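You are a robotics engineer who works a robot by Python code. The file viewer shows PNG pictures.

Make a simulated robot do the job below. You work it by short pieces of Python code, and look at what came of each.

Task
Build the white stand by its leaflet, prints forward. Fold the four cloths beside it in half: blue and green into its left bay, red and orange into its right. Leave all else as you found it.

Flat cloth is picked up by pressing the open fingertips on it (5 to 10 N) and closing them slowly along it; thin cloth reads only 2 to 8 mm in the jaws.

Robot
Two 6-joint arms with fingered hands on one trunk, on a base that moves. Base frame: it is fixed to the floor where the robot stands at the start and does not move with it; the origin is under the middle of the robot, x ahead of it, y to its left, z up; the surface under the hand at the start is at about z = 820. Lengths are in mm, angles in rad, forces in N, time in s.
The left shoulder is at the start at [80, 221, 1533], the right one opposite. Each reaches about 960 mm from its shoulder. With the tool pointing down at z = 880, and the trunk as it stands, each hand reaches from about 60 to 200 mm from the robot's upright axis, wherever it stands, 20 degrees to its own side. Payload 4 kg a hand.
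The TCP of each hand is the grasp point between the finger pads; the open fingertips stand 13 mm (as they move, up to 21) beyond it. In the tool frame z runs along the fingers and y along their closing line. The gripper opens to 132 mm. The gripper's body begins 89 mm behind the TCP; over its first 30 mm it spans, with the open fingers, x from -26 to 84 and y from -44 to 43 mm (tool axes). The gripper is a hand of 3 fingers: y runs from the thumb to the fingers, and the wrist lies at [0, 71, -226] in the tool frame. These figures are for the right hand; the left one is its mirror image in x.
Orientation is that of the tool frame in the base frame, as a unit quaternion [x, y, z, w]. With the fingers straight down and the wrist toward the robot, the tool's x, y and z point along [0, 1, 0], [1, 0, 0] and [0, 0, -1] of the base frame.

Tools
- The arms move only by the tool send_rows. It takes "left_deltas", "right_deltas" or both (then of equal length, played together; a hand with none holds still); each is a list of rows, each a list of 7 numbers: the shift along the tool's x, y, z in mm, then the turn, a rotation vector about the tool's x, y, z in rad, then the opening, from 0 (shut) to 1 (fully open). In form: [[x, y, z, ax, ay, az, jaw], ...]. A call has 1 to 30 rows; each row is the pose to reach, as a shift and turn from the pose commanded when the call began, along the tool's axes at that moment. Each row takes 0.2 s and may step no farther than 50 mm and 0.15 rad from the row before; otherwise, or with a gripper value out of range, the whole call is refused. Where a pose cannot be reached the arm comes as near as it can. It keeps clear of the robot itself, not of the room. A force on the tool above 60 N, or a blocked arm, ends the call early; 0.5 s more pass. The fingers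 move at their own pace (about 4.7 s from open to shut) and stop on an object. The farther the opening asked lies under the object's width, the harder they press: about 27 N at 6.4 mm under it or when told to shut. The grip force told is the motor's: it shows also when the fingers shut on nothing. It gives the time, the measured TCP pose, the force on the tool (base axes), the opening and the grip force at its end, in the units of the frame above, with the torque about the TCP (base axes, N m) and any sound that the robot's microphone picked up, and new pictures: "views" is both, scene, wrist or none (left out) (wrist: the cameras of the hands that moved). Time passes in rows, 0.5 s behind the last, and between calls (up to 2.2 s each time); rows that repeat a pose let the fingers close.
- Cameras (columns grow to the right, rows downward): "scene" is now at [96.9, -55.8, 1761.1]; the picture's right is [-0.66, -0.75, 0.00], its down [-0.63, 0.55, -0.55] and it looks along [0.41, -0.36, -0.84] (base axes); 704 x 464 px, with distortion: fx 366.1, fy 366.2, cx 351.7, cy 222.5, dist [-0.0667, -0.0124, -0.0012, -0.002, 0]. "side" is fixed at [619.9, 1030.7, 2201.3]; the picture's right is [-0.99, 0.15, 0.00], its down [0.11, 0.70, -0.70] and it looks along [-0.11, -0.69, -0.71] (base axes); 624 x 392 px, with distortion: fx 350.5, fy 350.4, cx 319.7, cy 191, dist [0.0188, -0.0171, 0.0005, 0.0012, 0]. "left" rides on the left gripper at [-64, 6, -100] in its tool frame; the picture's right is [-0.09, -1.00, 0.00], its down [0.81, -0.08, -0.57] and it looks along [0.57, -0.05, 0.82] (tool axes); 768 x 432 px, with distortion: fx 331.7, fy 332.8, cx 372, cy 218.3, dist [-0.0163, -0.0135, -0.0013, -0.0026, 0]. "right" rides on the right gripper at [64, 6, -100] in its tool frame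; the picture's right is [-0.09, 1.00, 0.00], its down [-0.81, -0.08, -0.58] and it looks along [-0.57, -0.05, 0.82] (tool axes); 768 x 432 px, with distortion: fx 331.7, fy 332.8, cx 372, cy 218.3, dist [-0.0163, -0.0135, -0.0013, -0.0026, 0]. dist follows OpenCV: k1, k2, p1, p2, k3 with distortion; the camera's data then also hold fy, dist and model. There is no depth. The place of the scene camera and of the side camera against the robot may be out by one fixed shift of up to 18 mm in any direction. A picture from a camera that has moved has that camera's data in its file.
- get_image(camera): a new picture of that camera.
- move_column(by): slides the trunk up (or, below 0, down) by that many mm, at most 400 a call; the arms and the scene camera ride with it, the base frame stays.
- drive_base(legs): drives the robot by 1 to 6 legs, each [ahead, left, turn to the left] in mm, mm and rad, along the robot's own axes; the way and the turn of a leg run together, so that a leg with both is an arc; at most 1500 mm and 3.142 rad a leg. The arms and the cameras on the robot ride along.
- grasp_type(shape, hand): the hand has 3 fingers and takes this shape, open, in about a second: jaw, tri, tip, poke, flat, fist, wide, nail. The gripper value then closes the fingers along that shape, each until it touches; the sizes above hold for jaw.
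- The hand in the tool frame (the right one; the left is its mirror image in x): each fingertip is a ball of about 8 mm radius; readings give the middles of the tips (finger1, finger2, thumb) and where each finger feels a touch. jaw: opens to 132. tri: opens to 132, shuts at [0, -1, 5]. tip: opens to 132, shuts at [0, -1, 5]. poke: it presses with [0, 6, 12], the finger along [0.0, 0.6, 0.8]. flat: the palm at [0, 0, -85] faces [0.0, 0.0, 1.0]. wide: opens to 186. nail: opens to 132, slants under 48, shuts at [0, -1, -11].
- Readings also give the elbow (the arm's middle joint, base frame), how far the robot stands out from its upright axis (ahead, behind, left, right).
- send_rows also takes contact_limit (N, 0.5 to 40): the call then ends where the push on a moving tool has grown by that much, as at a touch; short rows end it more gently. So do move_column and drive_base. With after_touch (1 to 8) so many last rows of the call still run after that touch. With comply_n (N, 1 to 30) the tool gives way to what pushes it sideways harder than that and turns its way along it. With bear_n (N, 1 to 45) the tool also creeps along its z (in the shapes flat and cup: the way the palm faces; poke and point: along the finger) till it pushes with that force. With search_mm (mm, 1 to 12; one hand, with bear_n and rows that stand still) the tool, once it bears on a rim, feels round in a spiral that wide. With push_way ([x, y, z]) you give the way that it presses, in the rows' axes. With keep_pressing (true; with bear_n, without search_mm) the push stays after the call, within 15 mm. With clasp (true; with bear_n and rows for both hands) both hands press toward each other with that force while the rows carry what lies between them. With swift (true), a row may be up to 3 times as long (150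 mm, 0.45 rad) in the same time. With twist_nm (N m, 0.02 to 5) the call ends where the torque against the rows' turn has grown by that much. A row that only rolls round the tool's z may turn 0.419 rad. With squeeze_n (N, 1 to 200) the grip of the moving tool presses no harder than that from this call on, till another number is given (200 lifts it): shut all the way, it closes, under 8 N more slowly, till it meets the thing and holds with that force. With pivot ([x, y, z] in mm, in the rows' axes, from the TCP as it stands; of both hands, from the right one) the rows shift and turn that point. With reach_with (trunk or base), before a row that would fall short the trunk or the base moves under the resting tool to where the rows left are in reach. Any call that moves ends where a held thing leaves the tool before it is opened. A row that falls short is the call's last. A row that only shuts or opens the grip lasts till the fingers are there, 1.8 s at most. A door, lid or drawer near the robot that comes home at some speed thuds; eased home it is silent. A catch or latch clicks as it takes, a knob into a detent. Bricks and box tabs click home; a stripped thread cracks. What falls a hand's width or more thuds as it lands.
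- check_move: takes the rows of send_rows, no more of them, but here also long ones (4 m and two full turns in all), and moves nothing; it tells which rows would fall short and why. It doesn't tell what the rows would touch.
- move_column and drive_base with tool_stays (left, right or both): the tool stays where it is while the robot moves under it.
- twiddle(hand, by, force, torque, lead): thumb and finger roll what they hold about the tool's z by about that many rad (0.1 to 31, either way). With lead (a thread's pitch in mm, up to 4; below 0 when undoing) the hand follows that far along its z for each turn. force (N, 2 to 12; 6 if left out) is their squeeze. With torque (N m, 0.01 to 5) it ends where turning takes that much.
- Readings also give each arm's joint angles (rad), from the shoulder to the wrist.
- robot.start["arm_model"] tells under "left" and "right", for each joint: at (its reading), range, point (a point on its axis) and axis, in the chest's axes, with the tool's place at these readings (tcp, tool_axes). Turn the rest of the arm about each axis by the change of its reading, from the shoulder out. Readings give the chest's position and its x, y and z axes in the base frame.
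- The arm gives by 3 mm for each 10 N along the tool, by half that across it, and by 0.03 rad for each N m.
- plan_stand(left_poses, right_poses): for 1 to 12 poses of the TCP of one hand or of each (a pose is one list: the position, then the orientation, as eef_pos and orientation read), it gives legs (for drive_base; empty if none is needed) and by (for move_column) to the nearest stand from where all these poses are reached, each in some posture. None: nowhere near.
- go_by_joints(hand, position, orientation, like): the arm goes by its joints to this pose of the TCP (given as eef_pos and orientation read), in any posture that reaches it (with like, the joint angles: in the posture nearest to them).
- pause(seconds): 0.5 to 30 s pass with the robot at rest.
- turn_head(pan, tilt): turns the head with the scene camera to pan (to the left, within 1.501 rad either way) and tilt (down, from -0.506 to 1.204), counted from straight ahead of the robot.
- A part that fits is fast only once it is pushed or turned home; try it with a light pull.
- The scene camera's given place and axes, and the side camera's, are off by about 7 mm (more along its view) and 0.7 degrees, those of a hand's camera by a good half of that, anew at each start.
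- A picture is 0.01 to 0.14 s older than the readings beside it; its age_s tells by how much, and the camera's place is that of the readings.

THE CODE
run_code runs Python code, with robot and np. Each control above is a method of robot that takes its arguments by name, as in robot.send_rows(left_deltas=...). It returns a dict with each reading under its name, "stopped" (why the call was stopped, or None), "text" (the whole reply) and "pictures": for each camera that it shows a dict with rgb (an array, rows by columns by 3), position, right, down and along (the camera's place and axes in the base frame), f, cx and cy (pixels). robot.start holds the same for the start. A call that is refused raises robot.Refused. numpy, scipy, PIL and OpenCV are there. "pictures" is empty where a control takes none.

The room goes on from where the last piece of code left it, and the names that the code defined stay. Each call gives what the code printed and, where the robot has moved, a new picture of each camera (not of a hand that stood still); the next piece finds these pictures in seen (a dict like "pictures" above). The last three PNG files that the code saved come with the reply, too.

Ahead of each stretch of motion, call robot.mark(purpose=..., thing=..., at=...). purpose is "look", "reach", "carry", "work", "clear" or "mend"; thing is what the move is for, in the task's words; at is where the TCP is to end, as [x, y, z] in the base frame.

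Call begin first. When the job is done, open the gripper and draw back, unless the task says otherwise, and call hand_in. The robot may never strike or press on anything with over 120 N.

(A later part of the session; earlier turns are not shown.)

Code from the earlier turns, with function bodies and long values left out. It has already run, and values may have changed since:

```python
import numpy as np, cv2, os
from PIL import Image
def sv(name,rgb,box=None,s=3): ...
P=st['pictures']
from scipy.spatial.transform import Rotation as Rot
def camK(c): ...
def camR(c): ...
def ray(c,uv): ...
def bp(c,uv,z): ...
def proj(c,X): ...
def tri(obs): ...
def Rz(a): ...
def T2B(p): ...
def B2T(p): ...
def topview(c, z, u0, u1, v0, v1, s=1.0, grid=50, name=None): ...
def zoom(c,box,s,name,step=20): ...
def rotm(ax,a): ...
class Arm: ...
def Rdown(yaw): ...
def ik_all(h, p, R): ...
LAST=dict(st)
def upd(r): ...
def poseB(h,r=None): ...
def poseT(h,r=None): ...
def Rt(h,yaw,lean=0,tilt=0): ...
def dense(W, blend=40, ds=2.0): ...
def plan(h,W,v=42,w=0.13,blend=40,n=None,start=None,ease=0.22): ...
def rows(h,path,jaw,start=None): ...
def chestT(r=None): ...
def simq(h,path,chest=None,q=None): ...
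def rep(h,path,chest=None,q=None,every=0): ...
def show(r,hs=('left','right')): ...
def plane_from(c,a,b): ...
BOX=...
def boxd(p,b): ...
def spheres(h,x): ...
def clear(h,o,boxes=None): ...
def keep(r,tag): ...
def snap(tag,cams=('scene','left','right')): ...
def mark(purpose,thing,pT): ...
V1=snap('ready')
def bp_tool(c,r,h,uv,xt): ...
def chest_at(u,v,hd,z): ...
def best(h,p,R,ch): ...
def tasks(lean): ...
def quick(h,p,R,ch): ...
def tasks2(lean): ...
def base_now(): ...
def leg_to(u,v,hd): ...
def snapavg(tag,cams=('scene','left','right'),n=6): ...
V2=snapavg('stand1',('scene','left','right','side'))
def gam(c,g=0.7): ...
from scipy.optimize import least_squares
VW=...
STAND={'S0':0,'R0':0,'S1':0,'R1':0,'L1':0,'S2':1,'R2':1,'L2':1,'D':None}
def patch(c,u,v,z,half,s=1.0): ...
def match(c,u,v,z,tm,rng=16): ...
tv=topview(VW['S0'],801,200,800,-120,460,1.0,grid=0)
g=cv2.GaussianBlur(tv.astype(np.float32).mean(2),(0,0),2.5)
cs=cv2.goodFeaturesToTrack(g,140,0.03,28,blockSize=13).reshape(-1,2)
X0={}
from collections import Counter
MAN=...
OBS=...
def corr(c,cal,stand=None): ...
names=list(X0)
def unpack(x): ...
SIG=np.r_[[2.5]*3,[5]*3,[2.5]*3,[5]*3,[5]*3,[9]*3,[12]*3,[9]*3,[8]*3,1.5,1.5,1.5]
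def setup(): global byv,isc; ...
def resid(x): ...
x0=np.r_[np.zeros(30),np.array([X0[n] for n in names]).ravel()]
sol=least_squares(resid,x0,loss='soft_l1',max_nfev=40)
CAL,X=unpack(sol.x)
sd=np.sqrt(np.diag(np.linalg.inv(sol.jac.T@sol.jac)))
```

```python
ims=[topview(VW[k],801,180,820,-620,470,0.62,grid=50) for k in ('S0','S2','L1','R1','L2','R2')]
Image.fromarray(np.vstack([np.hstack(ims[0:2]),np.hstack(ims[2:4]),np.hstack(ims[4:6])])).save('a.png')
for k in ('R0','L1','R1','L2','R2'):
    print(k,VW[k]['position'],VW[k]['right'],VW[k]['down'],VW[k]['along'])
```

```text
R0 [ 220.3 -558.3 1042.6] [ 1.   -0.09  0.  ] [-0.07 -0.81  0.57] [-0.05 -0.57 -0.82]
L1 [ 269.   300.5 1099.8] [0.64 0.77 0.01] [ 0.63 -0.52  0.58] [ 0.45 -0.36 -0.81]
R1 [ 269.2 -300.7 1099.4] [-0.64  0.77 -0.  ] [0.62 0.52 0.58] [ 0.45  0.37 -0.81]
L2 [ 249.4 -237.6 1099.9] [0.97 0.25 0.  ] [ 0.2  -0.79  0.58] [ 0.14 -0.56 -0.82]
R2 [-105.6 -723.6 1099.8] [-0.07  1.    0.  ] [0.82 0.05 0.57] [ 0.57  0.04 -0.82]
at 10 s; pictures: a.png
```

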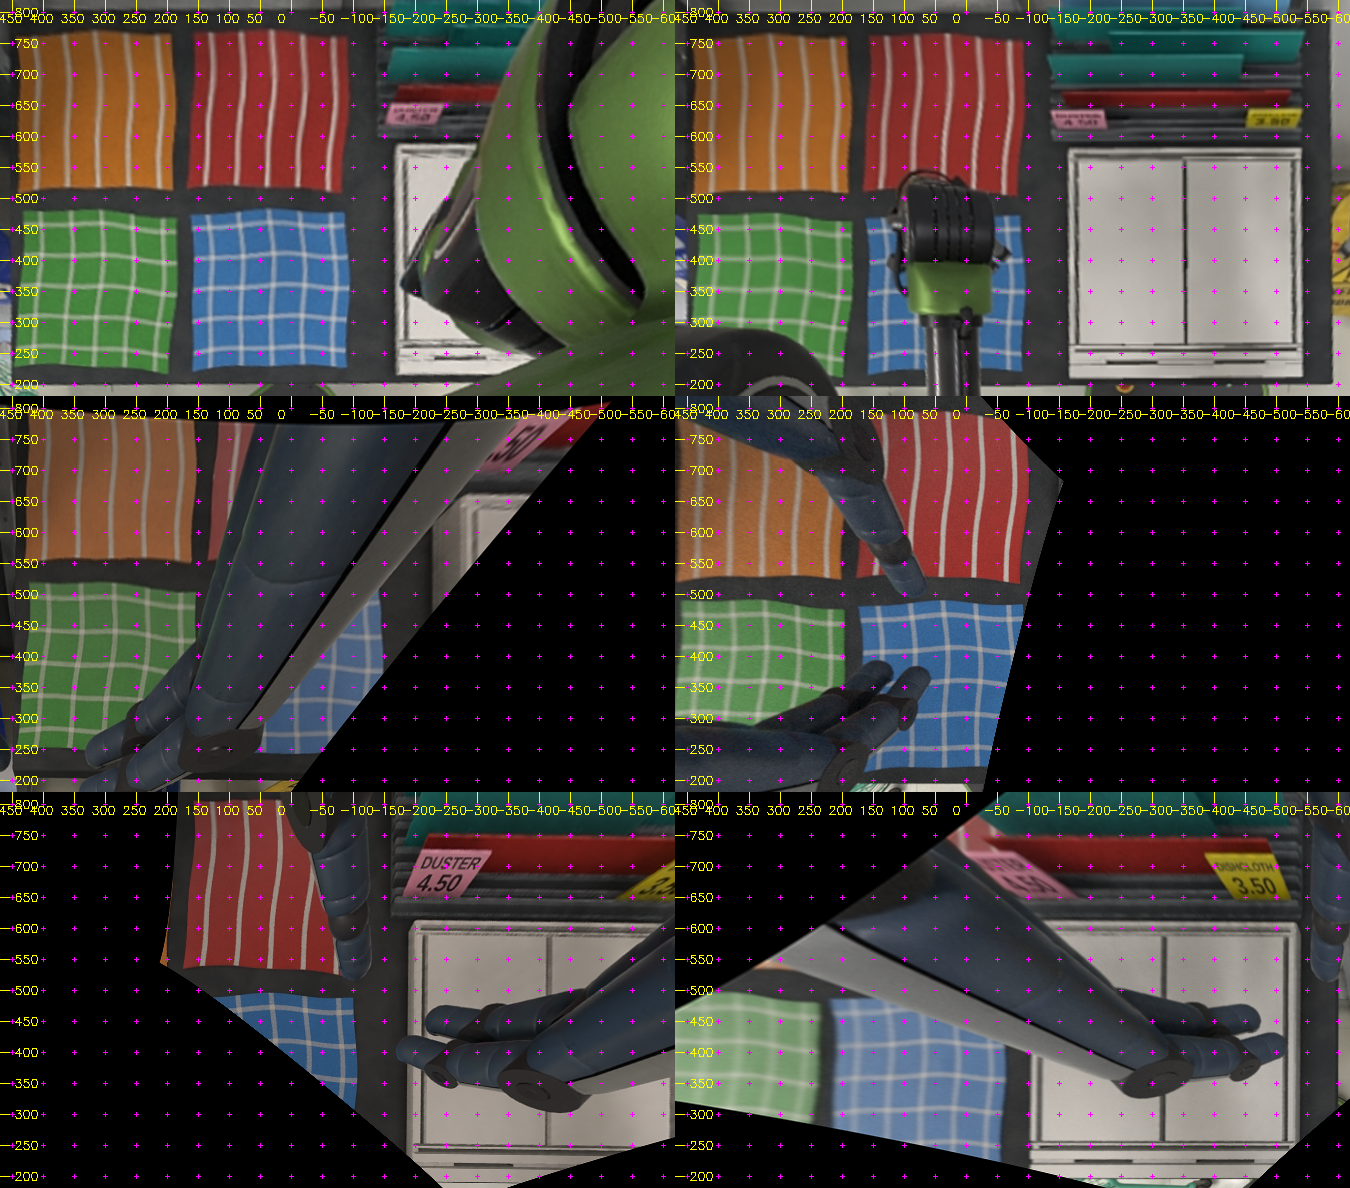

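```python
def build(cal,z,rng):
    global OBS,X0,names
    W={k:corr(VW[k],cal,STAND[k]) for k in VW}
    tv=topview(W['S0'],z,200,800,-120,460,1.0,grid=0)
    g=cv2.GaussianBlur(tv.astype(np.float32).mean(2),(0,0),2.5)
    cs=cv2.goodFeaturesToTrack(g,140,0.03,28,blockSize=13).reshape(-1,2)
    OBS=[];X0={}
    for n,(x,y) in enumerate(cs):
        u,v=800-y-.5,460-x-.5
        if not(215<u<775 and -105<v<440):continue
        tm,ok=patch(W['S0'],u,v,z,16);tm=cv2.GaussianBlur(tm,(0,0),1.0)
        ob=[('S0',proj(W['S0'],T2B([u,v,z]))[0])]
        for k in ('R1','L1','S2','R2','L2','D'):
            m=match(W[k],u,v,z,tm,rng=rng)
            if m and m[2]>0.9: ob.append((k,proj(W[k],T2B([m[0],m[1],z]))[0]))
        if len(ob)>2:
            X0['c%d'%n]=np.array([u,v,z]);OBS+=[('c%d'%n,k,uv,0.35) for k,uv in ob]
    for n,o in MAN.items():
        X0[n]=B2T(tri([(W[k],uv) for k,uv in o.items()])[0]);OBS+=[(n,k,np.array(uv),0.6) for k,uv in o.items()]
    names=list(X0);setup()
    print(Counter(o[1] for o in OBS),len(X0))
def solve(xc):
    global CAL,X,sol,sd
    sol=least_squares(resid,np.r_[xc,np.array([X0[n] for n in names]).ravel()],loss='cauchy',f_scale=2,max_nfev=40)
    CAL,X=unpack(sol.x);print(CAL);print('cloth z',X[isc,2].mean())
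    sd=np.sqrt(np.diag(np.linalg.inv(sol.jac.T@sol.jac)));print('sd',sd[:30])
    for k,(idx,uv,sg) in byv.items():
        e=np.linalg.norm(proj(corr(VW[k],CAL,STAND[k]),T2B(X[idx]))-uv,axis=1);print(k,len(e),'med %.2f max %.2f'%(np.median(e),e.max()),names[idx[e.argmax()]])
c0=unpack(np.zeros(33))[0]
build(c0,820,18);solve(np.zeros(30))
build(CAL,X[isc,2].mean(),8);solve(sol.x[:30])
for i,n in enumerate(names):
    if n[0]!='c':print(n,X[i],sd[30+3*i:33+3*i])
```

```text
Counter({'S0': 76, 'S2': 72, 'D': 66, 'R1': 52, 'R2': 39, 'L1': 31, 'L2': 23, 'R0': 6}) 97
{'left': array([ -3.5 ,  -8.38,   0.3 ,  -5.51,  13.86, -12.85]), 'right': array([ 2.93, -1.52, -2.66, -1.56, -1.05, -8.16]), 'scene': array([ 2.62, -8.03, -5.06,  4.44, -0.12,  1.33]), 'side': array([ 8.77, -1.61, -4.84,  2.66,  5.01, -7.71]), 'shift': array([-9.93,  2.75, 10.88]), 'odo': array([-2.99,  3.37, -0.06])}
cloth z 819.3443791602684
sd [1.76 2.37 1.88 1.08 1.92 2.42 0.58 1.42 1.99 0.95 1.65 2.42 4.56 6.89 5.4  2.27 2.07 2.58 7.58 6.19 5.82 3.12 3.57 3.5  6.35 5.   6.11 1.34 1.36 0.69]
S0 76 med 0.09 max 0.96 hTL
R0 6 med 0.49 max 4.28 yTL
R1 52 med 0.08 max 1.19 c46
L1 31 med 0.12 max 0.57 c11
S2 72 med 0.13 max 2.66 pTL
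R2 39 med 0.14 max 18.02 c32
L2 23 med 0.21 max 6.17 t3TL
D 66 med 0.08 max 0.96 hTR
Counter({'S0': 84, 'D': 80, 'S2': 76, 'R1': 54, 'R2': 44, 'L1': 37, 'L2': 26, 'R0': 6}) 105
{'left': array([-1.78, -1.67,  2.59, -5.18,  7.29, -4.6 ]), 'right': array([ 0.74, -1.41, -5.44, -0.44, -6.44,  0.2 ]), 'scene': array([ 3.43, -4.19, -6.62,  4.16,  6.34,  9.83]), 'side': array([  2.25, -11.73,  -6.03,   1.1 ,   6.48,   2.06]), 'shift': array([-3.14,  0.05, 13.46]), 'odo': array([-0.72, -0.35,  0.64])}
cloth z 821.5642436416962
sd [1.25 1.83 2.35 1.03 1.22 1.53 0.4  1.6  2.28 0.87 1.09 1.52 4.46 4.51 4.95 1.98 1.52 1.69 5.62 5.58 4.85 2.77 2.71 2.4  4.31 4.57 5.79 0.92 0.85 0.55]
S0 84 med 0.07 max 0.42 c2
R0 6 med 0.16 max 0.57 yTR
R1 54 med 0.08 max 1.04 c47
L1 37 med 0.11 max 0.51 c13
S2 76 med 0.09 max 2.86 pTL
R2 44 med 0.13 max 1.39 lipTL
L2 26 med 0.15 max 1.10 lipTR
D 80 med 0.07 max 0.57 t2TR
baseBR [ 575.17 -549.51  839.97] [0.85 0.84 2.89]
baseBL [ 579.49 -179.06  837.34] [2.19 1.45 3.52]
baseFL [ 212.69 -175.75  836.62] [1.44 1.33 6.07]
yTL [ 612.02 -460.15  889.32] [0.98 0.93 2.87]
yTR [ 612.42 -540.84  887.94] [0.92 0.92 2.87]
pTL [ 623.53 -164.82  881.43] [1.53 1.28 2.93]
pTR [ 613.74 -241.77  888.49] [1.38 1.18 2.88]
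lipTR [ 646.94 -526.6   876.28] [1.   1.04 2.92]
lipTL [ 649.48 -175.59  875.15] [1.57 1.27 2.97]
t1TR [ 681.73 -451.36  911.41] [1.19 0.95 2.85]
t1TL [ 683.14 -162.17  911.39] [2.76 1.47 3.17]
t2TR [ 716.93 -541.75  910.15] [2.05 2.05 3.08]
t2TL [ 717.88 -252.11  911.12] [2.52 1.62 3.09]
t3TR [ 751.31 -450.41  910.98] [2.49 1.5  3.1 ]
t3TL [ 752.83 -162.83  910.88] [2.97 1.52 3.14]
hTL [ 790.54 -177.8   997.45] [4.67 1.72 5.97]
hTR [ 789.7  -526.64  995.05] [4.36 2.47 5.91]
tagRr [ 235.7  -487.52  838.08] [0.9  1.2  3.38]
tagRl [ 236.17 -406.12  838.02] [0.9  1.39 3.19]
tagLr [ 237.41 -316.24  839.64] [0.86 0.86 2.84]
tagLl [ 237.95 -234.81  838.74] [0.98 0.93 2.85]
lipSr [ 255.33 -537.18  838.11] [0.83 1.   3.57]
lipSl [ 257.65 -185.7   838.38] [1.06 0.98 2.86]
at 10 s; pictures: none, as the robot has not moved
```

```python
W={k:corr(VW[k],CAL,STAND[k]) for k in VW}
zoom(gam(VW['S2']),(400,220,704,320),4.5,'a.png',20)
zoom(gam(VW['R2']),(100,0,400,260),4,'b.png',20)
topview(gam(W['R2']),0,500,1000,-1100,-300,1.5,name='c.png')
print(B2T(bp(W['S2'],[(500,257),(500,265),(640,256),(640,263)],0)))
```

```text
[[  873.2  -1145.25    -0.  ]
 [  828.5  -1136.53     0.  ]
 [  858.05 -1953.66     0.  ]
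 [  817.25 -1938.21     0.  ]]
at 10 s; pictures: a.png, b.png, c.png
```

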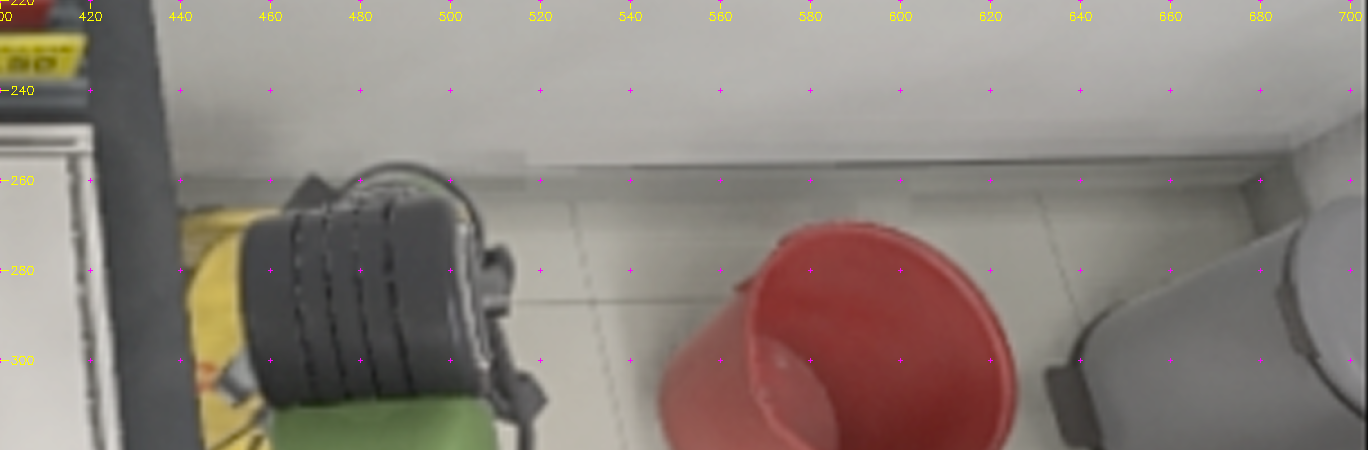

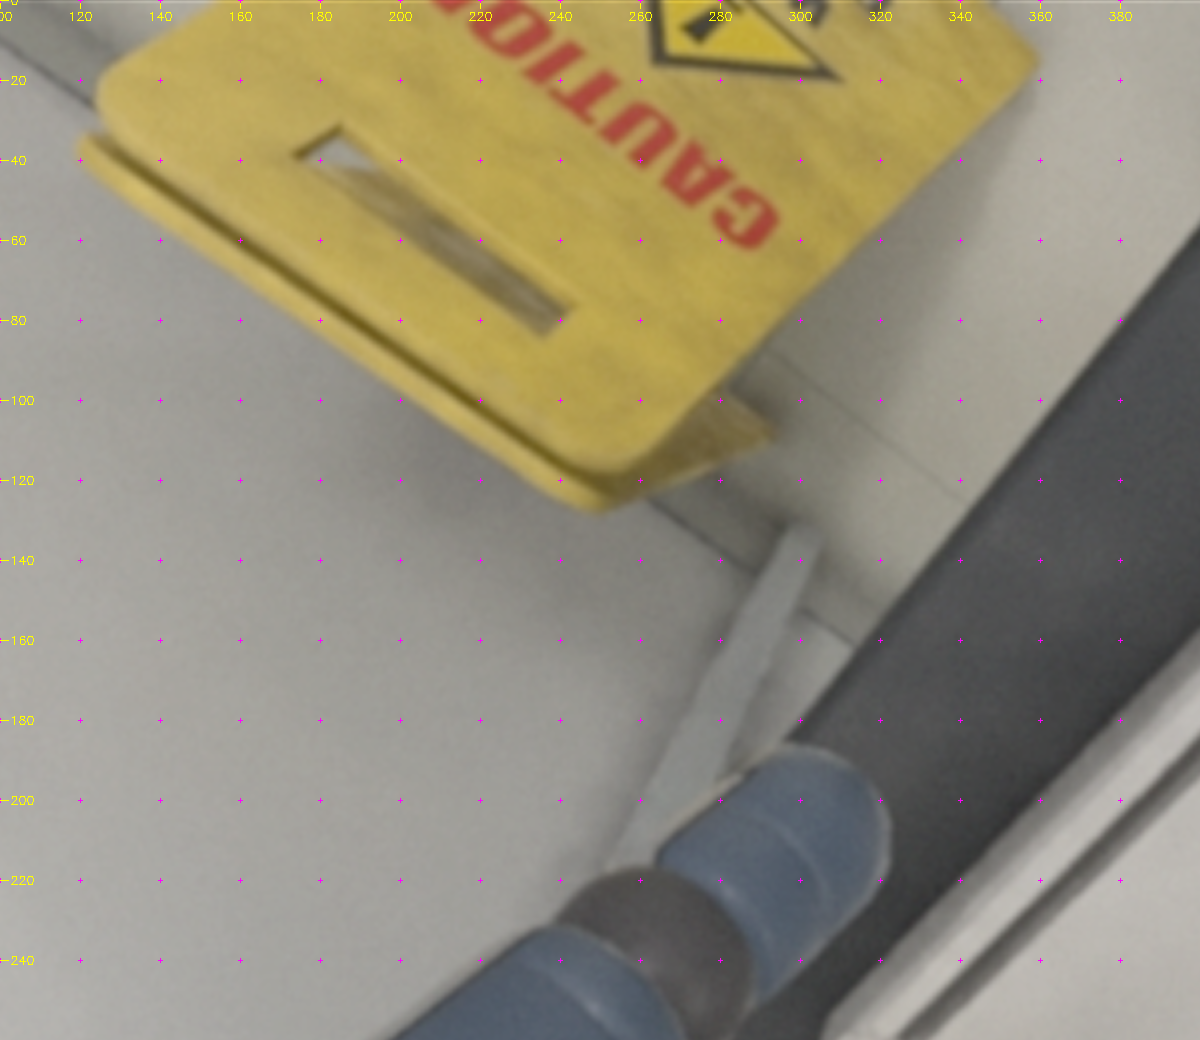

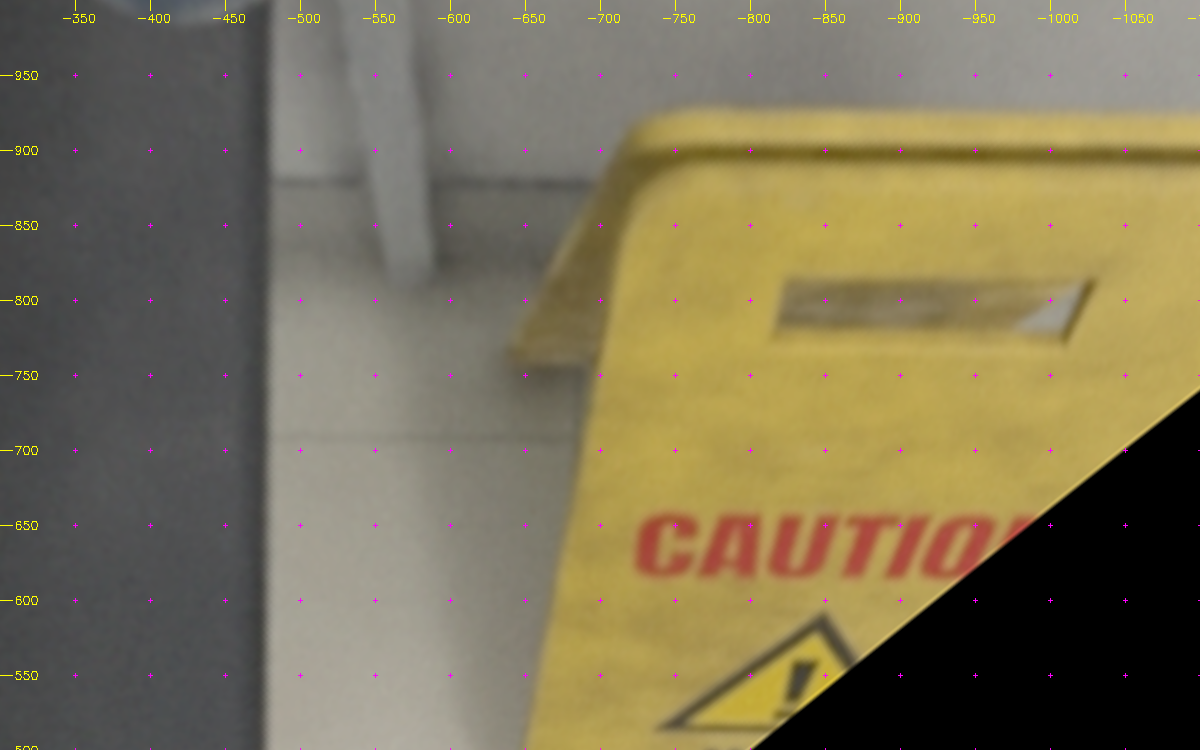

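```python
BOX['wall']=((838,950),(-2000,2000),(0,2500))
def go(h,W,jaw,purpose,thing,v=42,w=0.13,blend=40,n=None,check=True,quiet=False,**kw):
    path=plan(h,W,v=v,w=w,blend=blend,n=n)
    rw=rows(h,path,jaw)
    if check:
        o=rep(h,path);clear(h,o)
        c=robot.check_move(**{h+'_deltas':rw})
        if not c['text'].startswith('every row'): print(c['text']);raise RuntimeError('short')
    mark(purpose,thing,path[-1][0])
    r=upd(robot.send_rows(**{h+'_deltas':rw},**kw))
    if not quiet: show(r,(h,))
    return r
r=go('right',[((562,-440,1020),Rt('right',179.6))],15/132,'reach','blue header of the stand')
V3=snapavg('overslot',('right',));VW['R3']=V3['right'];STAND['R3']=1
print(LAST['right_fingertips'])
zoom(gam(VW['R3']),(0,0,768,432),1.8,'a.png',20)
```

```text
right 8 rows; err 0.0000 min margins [1.51 0.66 0.27 2.35 0.67 0.21] max dq 0.09218525912105902 end q [-0.36 -0.01  1.95 -0.24 -1.28 -2.79]
right clearance {}
t 12.4 stopped: None
right T [ 561.73 -439.9  1020.2 ] yaw 179.47 z [ 0.  0. -1.] F [-0.32 -0.24 -0.5 ] M [ 0.01 -0.08 -0.01] w 14.3 g 0.2
  | right joints allow a turn about the tool's z of: [1.396, -0.175]
  | robot x, y, heading: [-146.1, -323.4, -0.629]
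  | chest position: [-144.0, -322.1, 1532.6]
[[12.0, 15.9, 4.9], [-12.3, 15.8, 4.8], [0.2, -15.2, 3.6]]
at 12 s; pictures: scene, right, side, a.png
```

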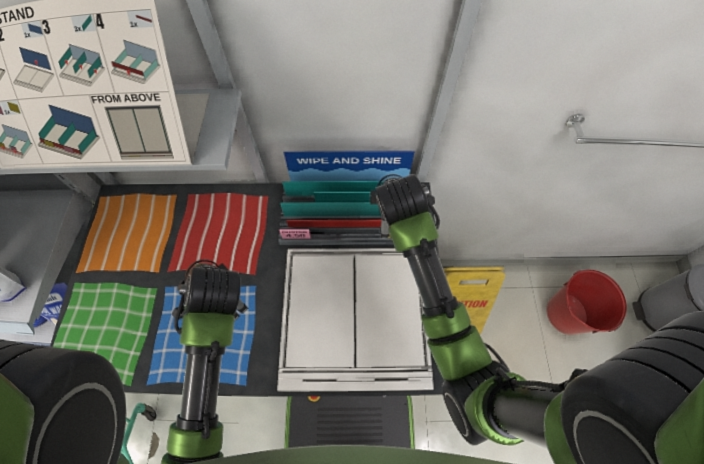

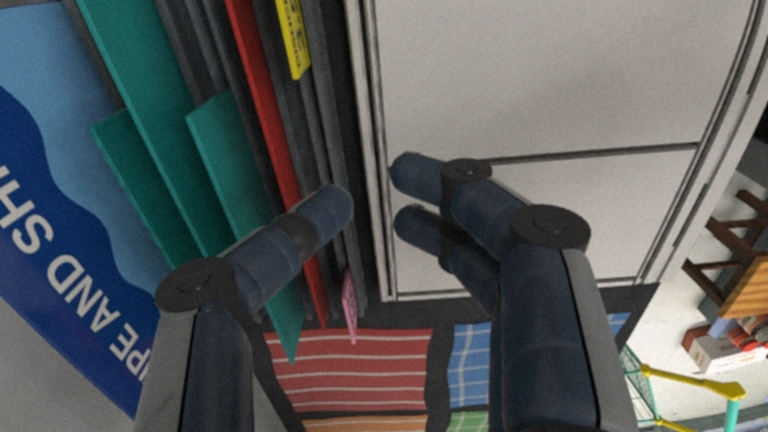

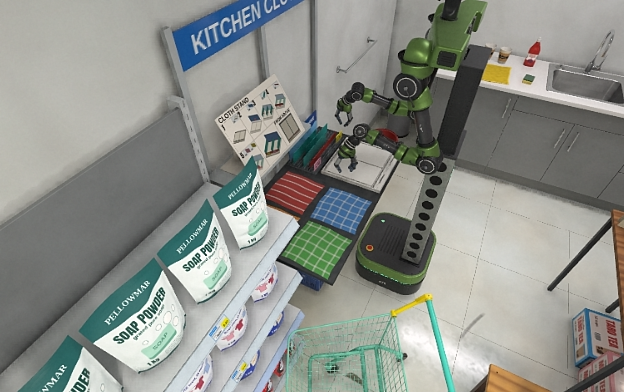

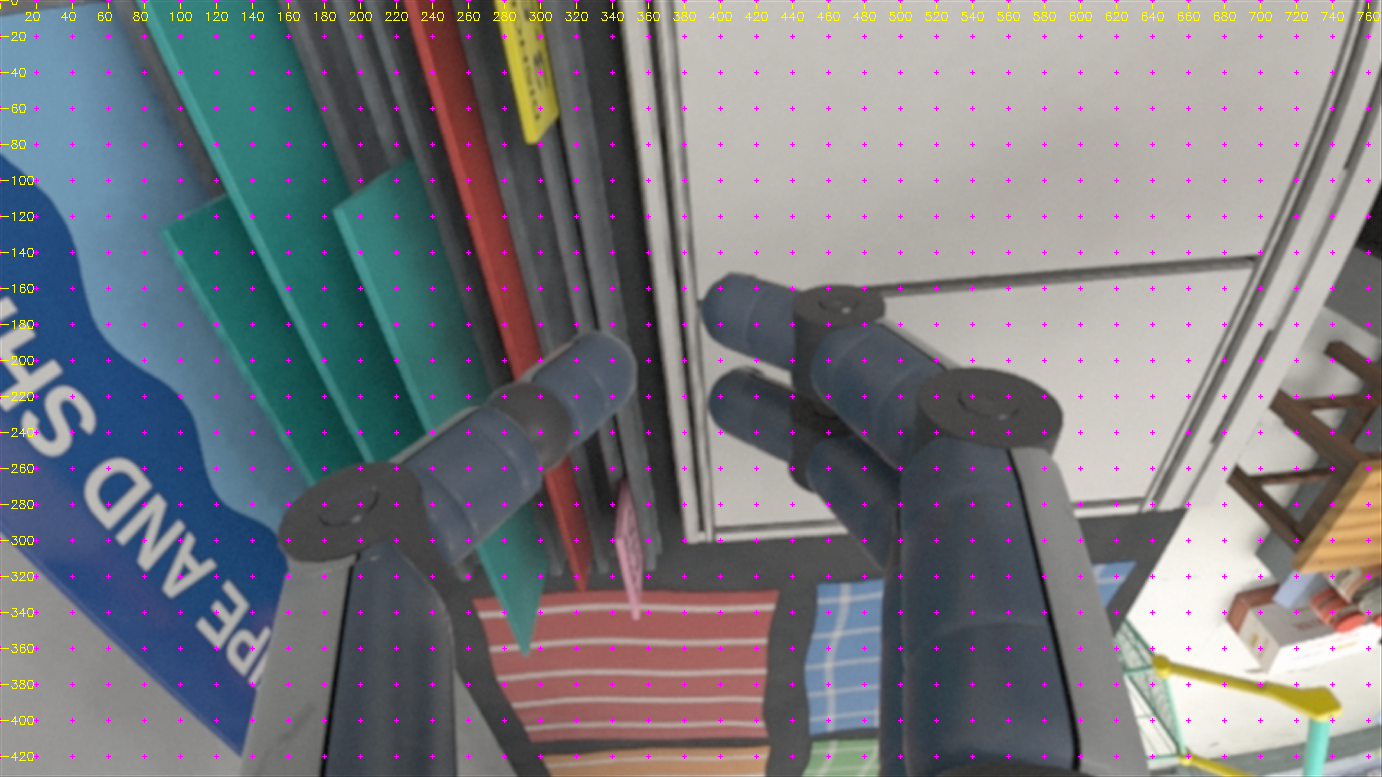

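```python
zoom(gam(VW['R3']),(270,255,420,375),9,'a.png',10)
zoom(gam(VW['R3']),(70,0,400,150),4.3,'b.png',10)
zoom(gam(VW['R3']),(610,70,768,300),5.5,'c.png',10)
print('finger1 joints',bp_tool(corr(VW['R3'],CAL),LAST,'right',[(466,168),(549,221)],22))
print('thumb joints',bp_tool(corr(VW['R3'],CAL),LAST,'right',[(194,279),(155,297)],11))
```

```text
finger1 joints [[ 22.    30.68 -16.01]
 [ 22.    42.72 -43.99]]
thumb joints [[ 11.   -43.64 -43.24]
 [ 11.   -51.18 -48.76]]
at 12 s; pictures: a.png, b.png, c.png
```

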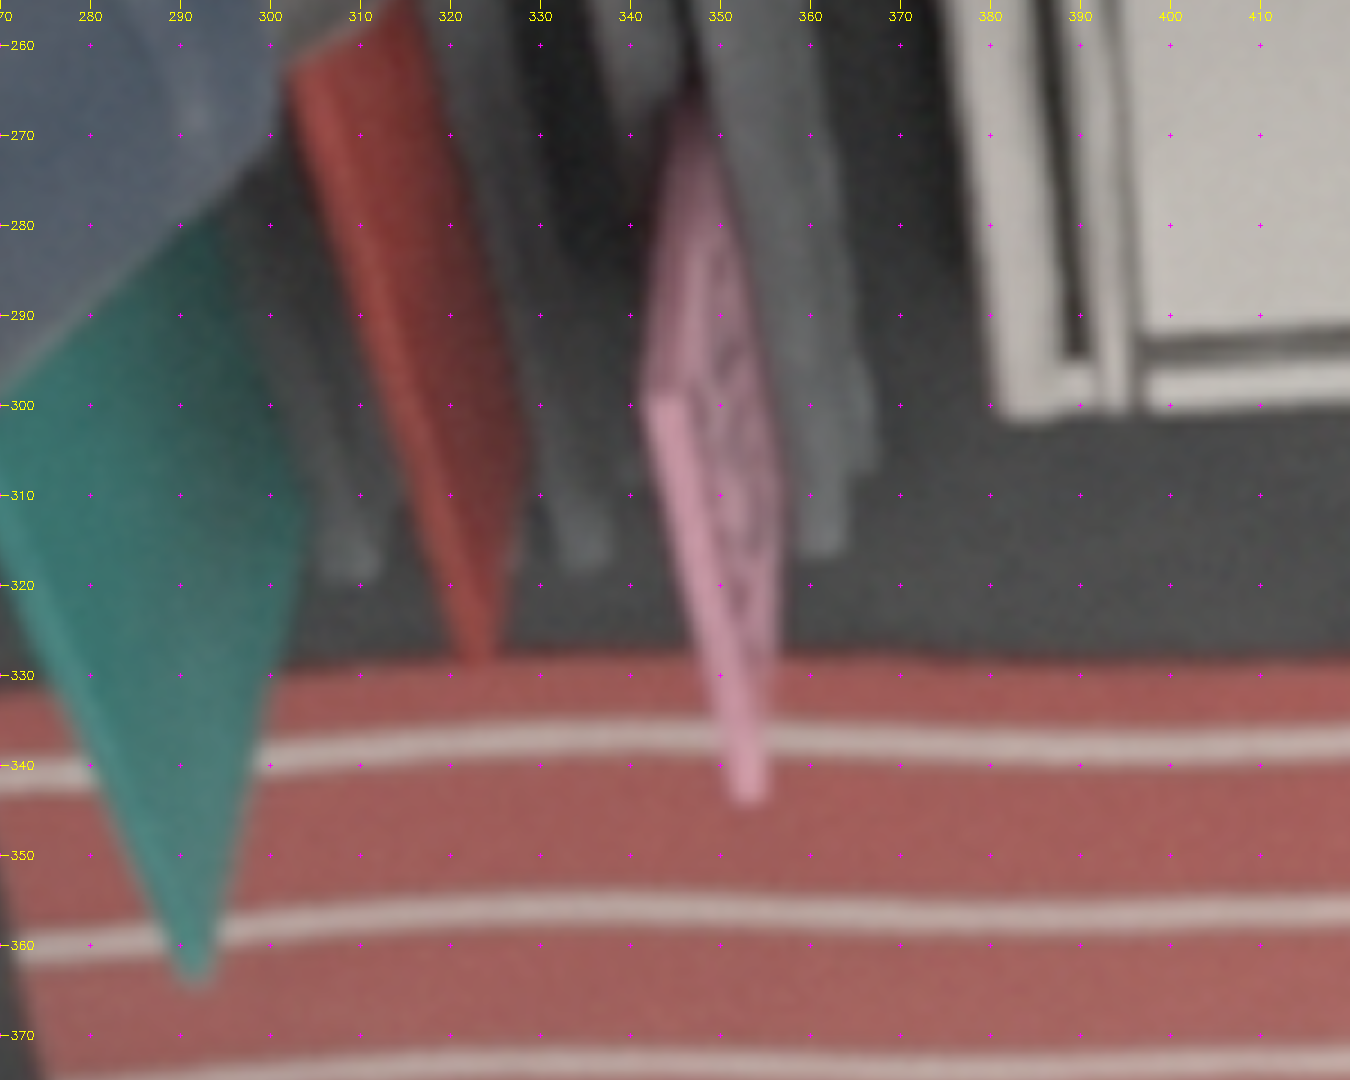

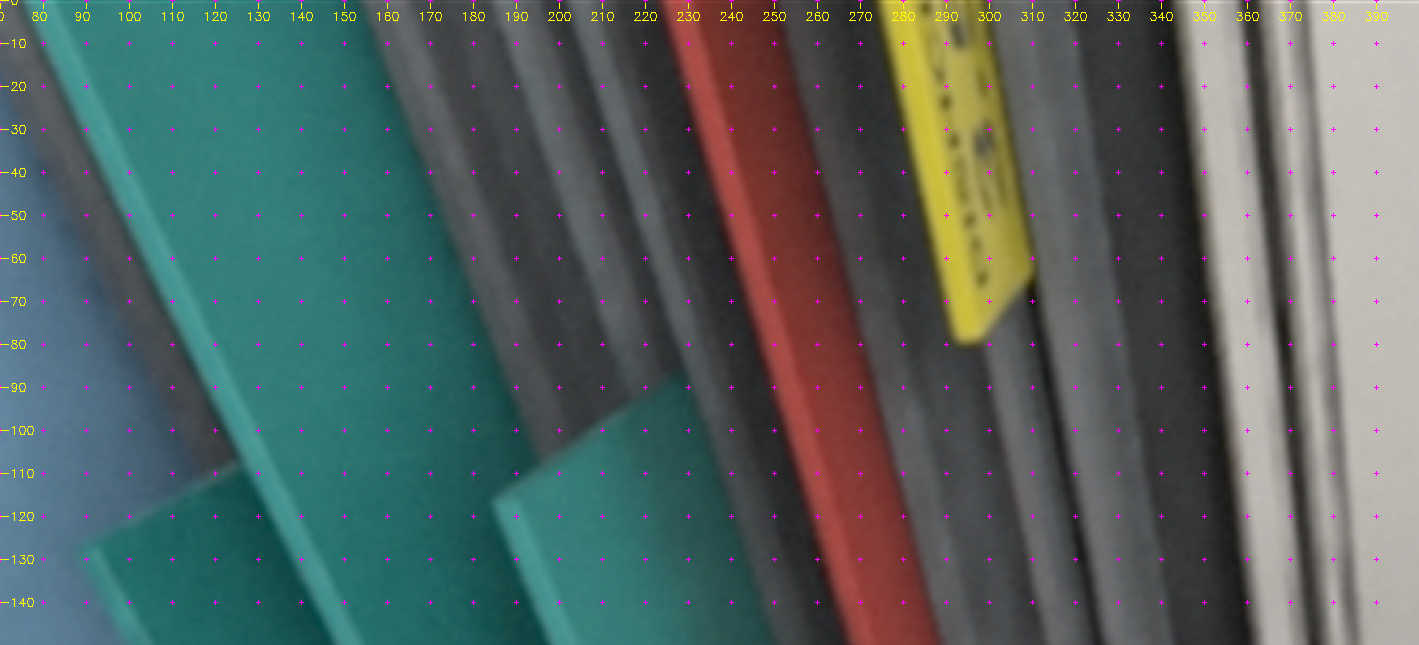

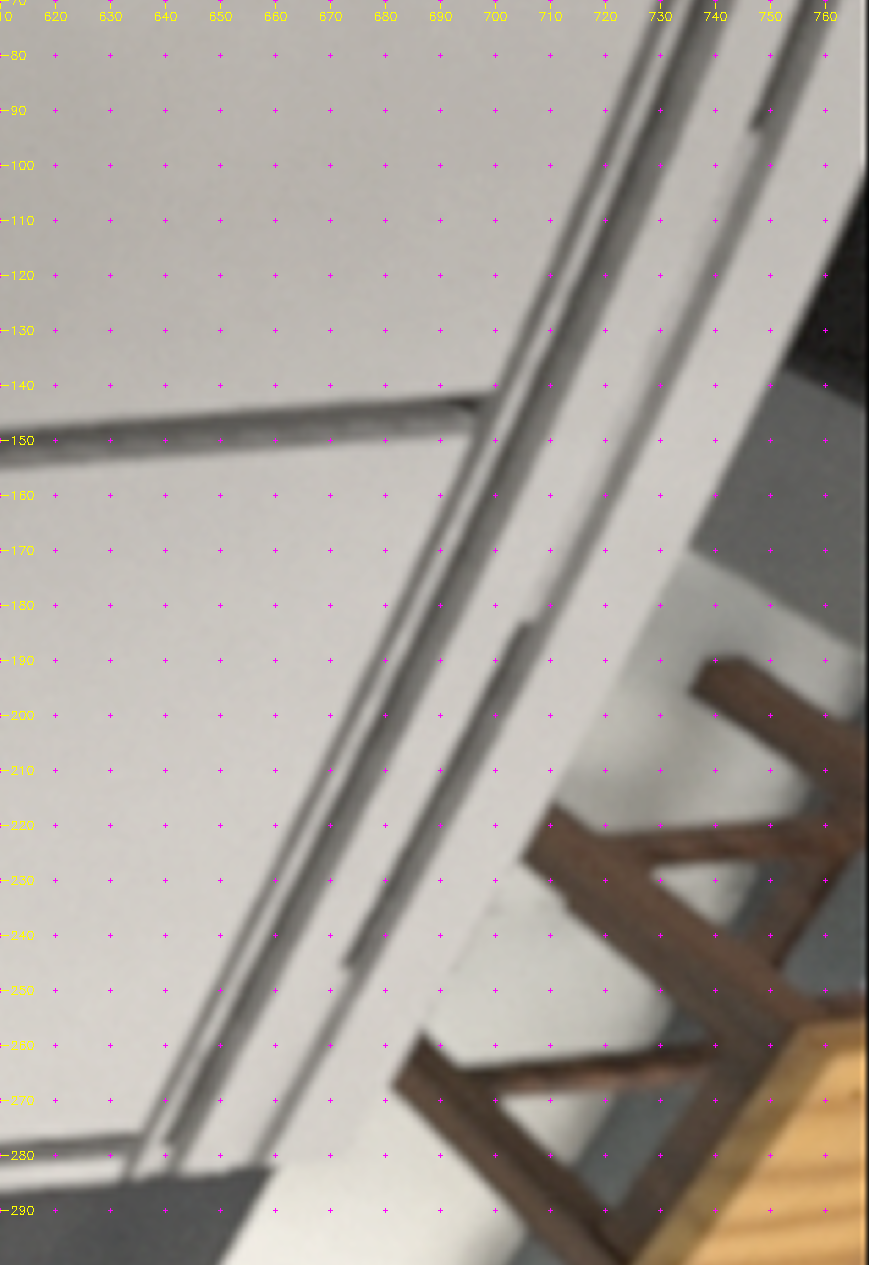

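```python
for n,uv in {'baseBL':(381.2,301.8),'yTL':(292.2,80),'pTL':(351.3,344.3),'pTR':(341.5,299),'lipTL':(321,329.5),'t1TL':(289.5,364.8),'t1TR':(184.3,116),'t3TR':(88,127),
 'tagRl':(748,94),'tagLr':(705.5,183.3),'tagLl':(674,245.7),'lipSl':(641.3,278)}.items(): MAN[n]['R3']=uv
MAN['hSl']={'R3':(389.5,295.2),'L2':(402.5,277.3),'S2':(289.8,252.3)}
MAN['hSr']={'R0':(303.8,286),'R2':(316.7,263.2),'S2':(417,251.2)}
MAN['pTL'].pop('R2');MAN['lipTL'].pop('R2')
import inspect
def build(cal,z,rng,keys=('R1','L1','S2','R2','L2','D','R3')):
    global OBS,X0,names
    W={k:corr(VW[k],cal,STAND[k]) for k in VW}
    tv=topview(W['S0'],z,200,800,-120,460,1.0,grid=0)
    g=cv2.GaussianBlur(tv.astype(np.float32).mean(2),(0,0),2.5)
    cs=cv2.goodFeaturesToTrack(g,140,0.03,28,blockSize=13).reshape(-1,2)
    OBS=[];X0={}
    for n,(x,y) in enumerate(cs):
        u,v=800-y-.5,460-x-.5
        if not(215<u<775 and -105<v<440):continue
        tm,ok=patch(W['S0'],u,v,z,16);tm=cv2.GaussianBlur(tm,(0,0),1.0)
        ob=[('S0',proj(W['S0'],T2B([u,v,z]))[0])]
        for k in keys:
            m=match(W[k],u,v,z,tm,rng=rng)
            if m and m[2]>0.9: ob.append((k,proj(W[k],T2B([m[0],m[1],z]))[0]))
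        if len(ob)>2:
            X0['c%d'%n]=np.array([u,v,z]);OBS+=[('c%d'%n,k,uv,0.35) for k,uv in ob]
    for n,o in MAN.items():
        X0[n]=B2T(tri([(W[k],uv) for k,uv in o.items()])[0]);OBS+=[(n,k,np.array(uv),0.6) for k,uv in o.items()]
    names=list(X0);setup()
build(CAL,821.5,8);solve(sol.x[:30])
for i,n in enumerate(names):
    if n[0]!='c':print(n,X[i],sd[30+3*i:33+3*i])
W={k:corr(VW[k],CAL,STAND[k]) for k in VW}
c=W['R3'];im=zoom(gam(c),(280,130,480,270),5,None)
p,R=c['tool']
for f in LAST['right_fingertips']:
    uv=proj(c,p+R@np.array(f))[0];dist=np.linalg.norm(p+R@np.array(f)-c['position'])
    cv2.circle(im,(int((uv[0]-280)*5),int((uv[1]-130)*5)),int(8/dist*332*5),(255,0,0),1)
Image.fromarray(im).save('a.png')
```

```text
{'left': array([-0.99, -0.69,  3.37, -4.72,  6.36, -3.13]), 'right': array([ 0.7 , -1.78, -4.95, -1.31, -7.9 ,  1.65]), 'scene': array([  3.73,  -3.63, -11.22,   4.46,   7.18,  11.71]), 'side': array([ -1.27, -12.03,  -4.8 ,   1.19,   7.66,   3.52]), 'shift': array([-0.37, -1.44,  9.33]), 'odo': array([ 0.09, -1.32,  0.75])}
cloth z 821.2373956403812
sd [0.51 1.71 2.37 0.99 0.91 0.93 0.27 1.66 2.34 0.59 0.57 0.93 4.56 3.73 4.03 1.76 1.24 1.05 5.11 5.59 3.92 2.81 2.64 2.12 3.58 4.36 5.07 0.44 0.45 0.52]
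S0 83 med 0.08 max 0.41 c3
R0 7 med 0.23 max 0.44 yTR
R1 54 med 0.08 max 1.07 c46
L1 35 med 0.11 max 0.55 c13
S2 79 med 0.09 max 0.71 yTL
R2 41 med 0.16 max 1.70 tagRl
L2 27 med 0.17 max 1.18 lipTR
D 76 med 0.08 max 0.59 t2TR
R3 33 med 0.21 max 2.12 tagLl
baseBR [ 575.84 -549.98  839.58] [0.61 0.66 2.99]
baseBL [ 578.59 -178.41  839.69] [0.75 0.75 2.96]
baseFL [ 213.93 -175.54  836.16] [1.13 1.07 6.07]
yTL [ 613.24 -461.08  888.65] [0.44 0.39 2.93]
yTR [ 613.12 -541.34  887.54] [0.64 0.68 2.96]
pTL [ 616.66 -161.98  888.  ] [0.78 0.76 2.93]
pTR [ 615.12 -242.52  888.  ] [0.67 0.73 2.93]
lipTR [ 647.61 -527.13  876.  ] [0.7  0.77 3.  ]
lipTL [ 651.86 -176.55  874.8 ] [0.81 0.81 2.94]
t1TR [ 682.5  -451.81  911.17] [0.64 0.42 2.93]
t1TL [ 686.34 -163.32  910.41] [0.9  0.87 2.94]
t2TR [ 717.74 -542.57  909.75] [1.87 1.89 3.17]
t2TL [ 719.04 -252.95  910.8 ] [2.21 1.33 3.16]
t3TR [ 751.22 -452.05  911.16] [1.35 0.65 3.12]
t3TL [ 754.18 -163.7   910.57] [2.65 1.1  3.21]
hTL [ 791.91 -178.76  996.99] [4.47 1.37 6.  ]
hTR [ 790.45 -527.78  994.5 ] [4.21 2.33 5.95]
tagRr [ 236.33 -487.39  837.58] [0.76 1.12 3.42]
tagRl [ 236.79 -406.41  839.44] [0.81 0.89 3.01]
tagLr [ 238.23 -316.47  839.45] [0.49 0.47 2.89]
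tagLl [ 238.95 -234.83  838.63] [0.54 0.52 2.9 ]
lipSr [ 255.86 -537.08  837.67] [0.72 0.94 3.62]
lipSl [ 258.77 -185.65  838.43] [0.58 0.53 2.91]
hSl [ 567.55 -187.45  838.52] [0.77 0.75 2.97]
hSr [ 564.66 -540.71  837.72] [0.58 0.64 2.99]
at 12 s; pictures: a.png
```

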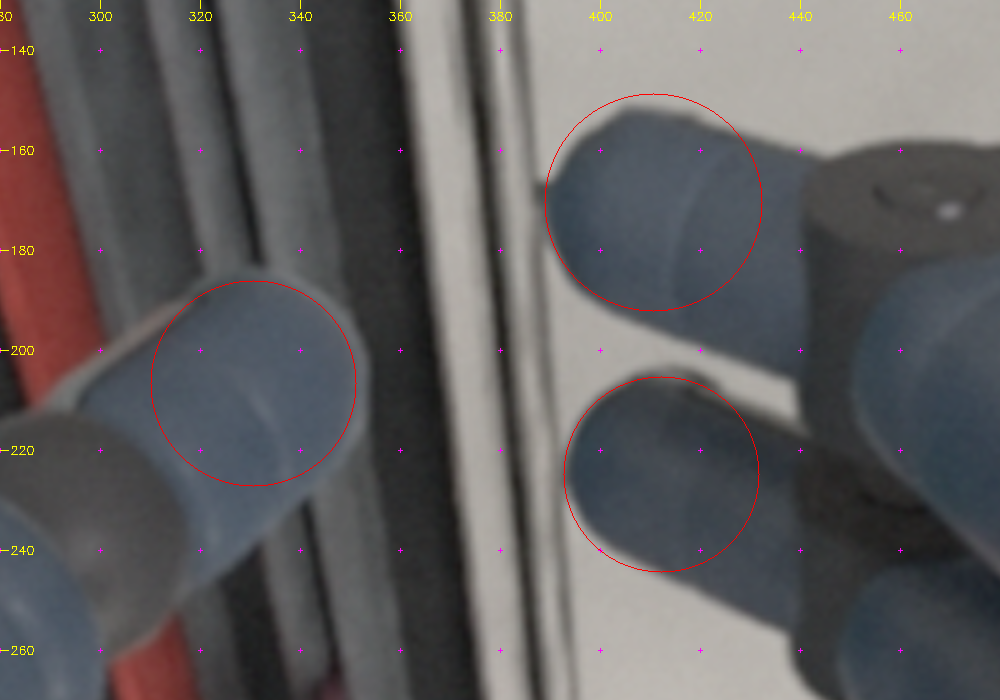

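```python
r=go('right',[((700,-385,1035),Rt('right',179.5,0,4)),((784,-353.3,1024),Rt('right',179.5,0,6))],15/132,'reach','blue header of the stand')
V4=snapavg('overhdr',('right',));VW['R4']=V4['right'];STAND['R4']=1
c=corr(VW['R4'],CAL)
def overlay(c,segs,box,s,name,step=20,g=0.7):
    im=zoom(gam(c,g),box,s,None,step)
    for a,b,col in segs:
        t=np.linspace(0,1,30)[:,None];uv=proj(c,T2B(np.array(a)*(1-t)+np.array(b)*t))
        for q in uv:
            if np.isfinite(q).all(): cv2.circle(im,(int(round((q[0]-box[0])*s)),int(round((q[1]-box[1])*s))),1,col,-1)
    if name: Image.fromarray(im).save(name)
    return im
overlay(c,[((788.5,-178.5,996),(785.5,-528,996),(255,0,0)),((784.5,-178.5,996),(781.5,-528,996),(255,255,0))],(200,0,560,432),3,'a.png')
```

```text
right 8 rows; err 0.0000 min margins [1.49 1.16 0.63 2.52 0.73 0.22] max dq 0.166052826890547 end q [-0.38  0.58  1.1  -0.34 -0.95 -2.66]
right clearance {'wall': (16, 7, 18)}
t 14.5 stopped: None
right T [ 783.45 -352.45 1023.8 ] yaw 179.78 z [ 0.1  -0.   -0.99] F [-0.46 -0.21  0.1 ] M [ 0.02 -0.06 -0.01] w 14.3 g 0.0
  | right joints allow a turn about the tool's z of: [1.396, -0.175]
  | robot x, y, heading: [-146.1, -323.4, -0.629]
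  | chest position: [-142.9, -322.4, 1532.6]
at 14 s; pictures: scene, right, side, a.png
```

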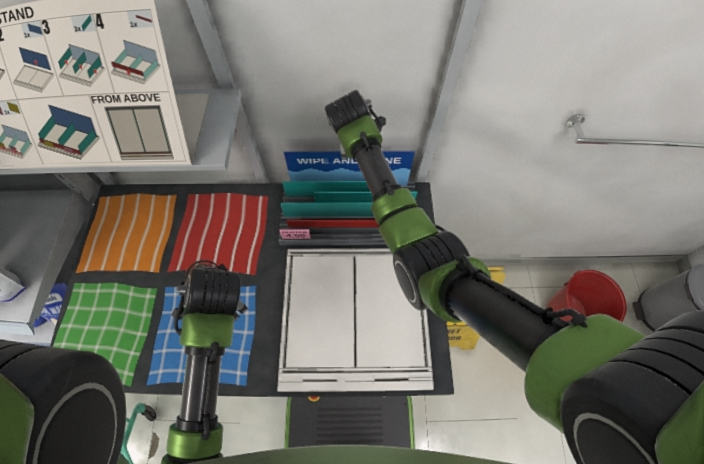

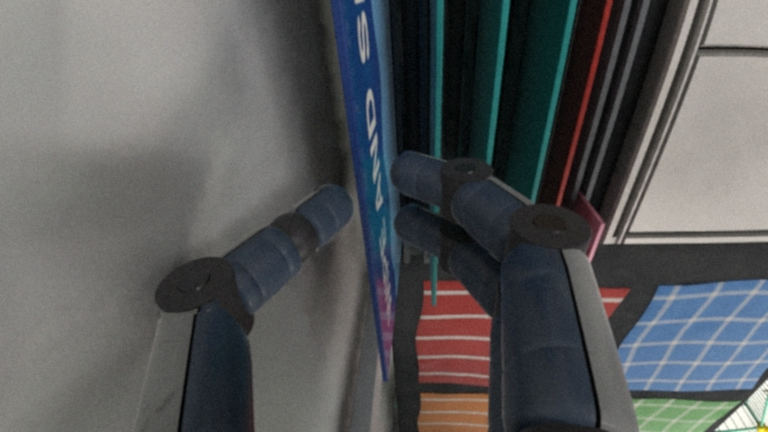

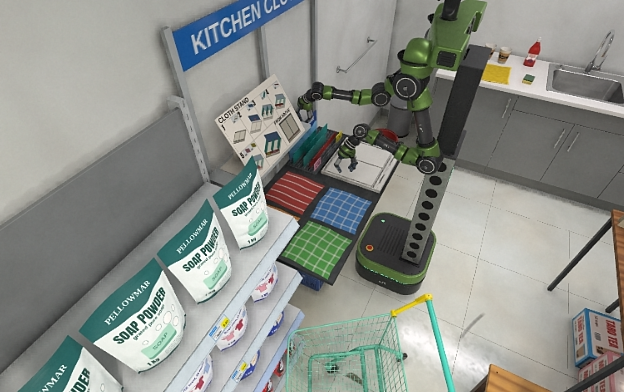

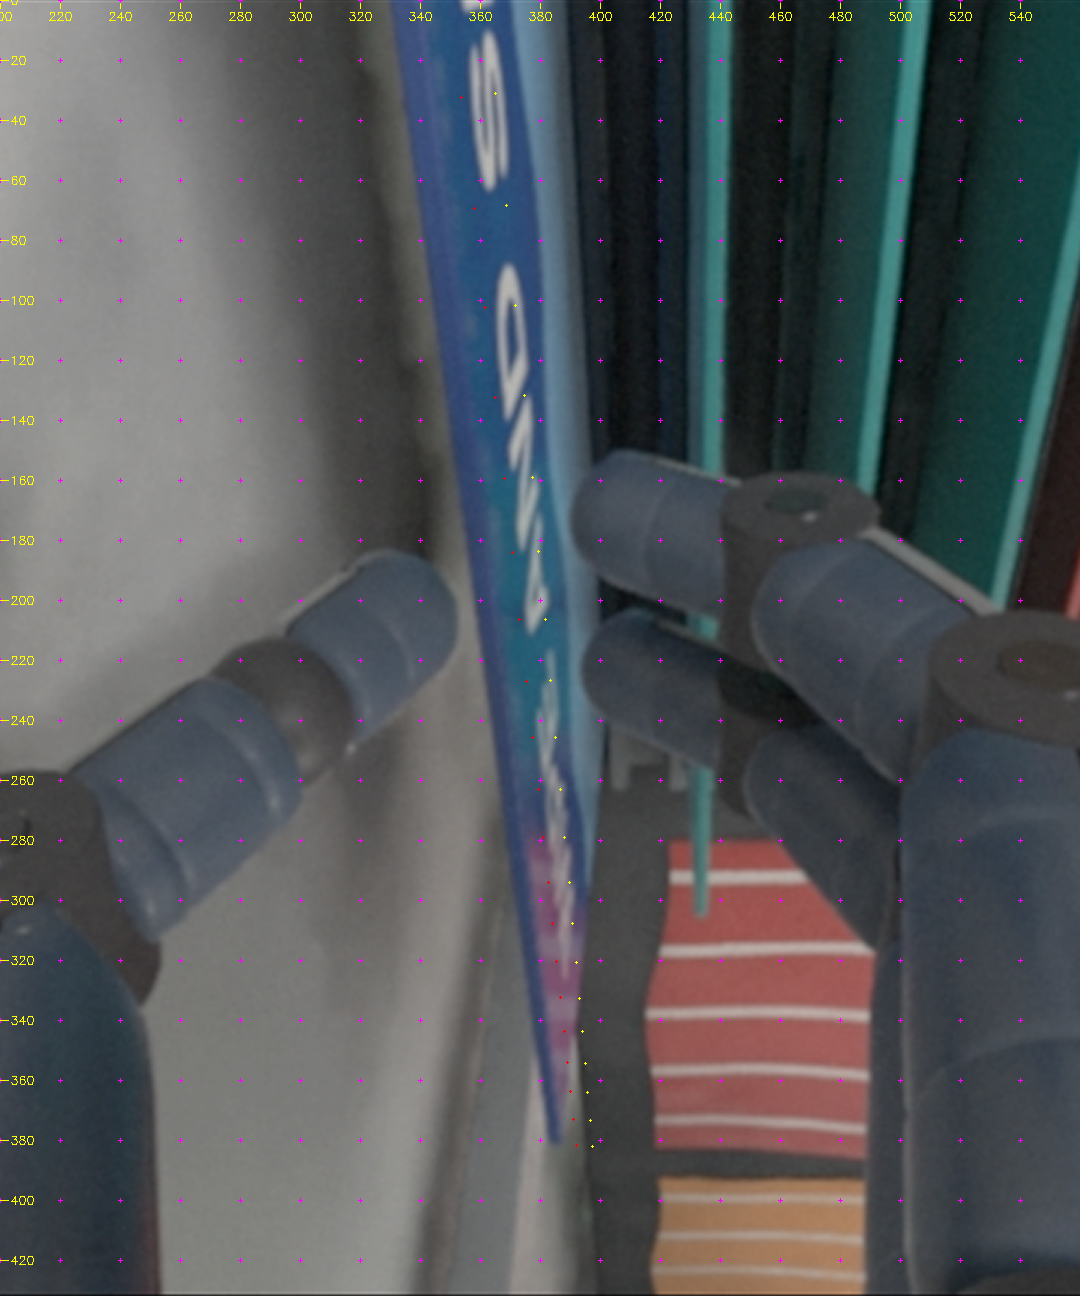

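```python
W={k:corr(VW[k],CAL,STAND[k]) for k in VW}
Xh,e=tri([(W['R4'],(382.7,381.2)),(W['S2'],(283,151.3)),(W['S0'],(390.3,169.3))]);print(B2T(Xh),e)
zt=Xh[2]
print(B2T(bp(W['R4'],[(329.5,0),(338.7,0),(361,220),(382.7,381.2),(386.7,381)],zt)))
print('t3',B2T(bp(W['R4'],[(436,0),(442.7,0),(431.5,305.3),(435.7,305.3)],911)))
print('t2',B2T(bp(W['R4'],[(502.5,0),(509.5,0),(485.5,158),(491.3,158)],911)))
print('t1',B2T(bp(W['R4'],[(531,198),(536,198)],911)))
print('hdr TR',B2T(bp(W['S2'],[(283,151.3),(413.7,150.8)],zt)))
print('hdr in R3',B2T(bp(W['R3'],[(0,296.5),(134,420)],zt)))
zoom(gam(VW['R4']),(360,340,420,400),12,'a.png',10)
```

```text
[ 794.35 -178.64  995.17] [1.4171352518752813, 1.0869342436971607, 0.7026725563598165]
[[ 793.57 -417.68  995.17]
 [ 790.45 -417.37  995.17]
 [ 794.07 -326.86  995.17]
 [ 795.71 -176.99  995.17]
 [ 792.63 -177.56  995.17]]
t3 [[ 754.14 -410.5   911.  ]
 [ 750.58 -410.18  911.  ]
 [ 756.5  -163.8   911.  ]
 [ 752.51 -163.88  911.  ]]
t2 [[ 719.23 -407.52  911.  ]
 [ 715.6  -407.23  911.  ]
 [ 720.35 -316.24  911.  ]
 [ 716.49 -316.05  911.  ]]
t1 [[ 685.14 -282.9   911.  ]
 [ 681.64 -282.79  911.  ]]
hdr TR [[ 793.04 -178.42  995.17]
 [ 789.72 -527.6   995.17]]
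hdr in R3 [[ 793.82 -382.85  995.17]
 [ 793.22 -224.26  995.17]]
at 14 s; pictures: a.png
```

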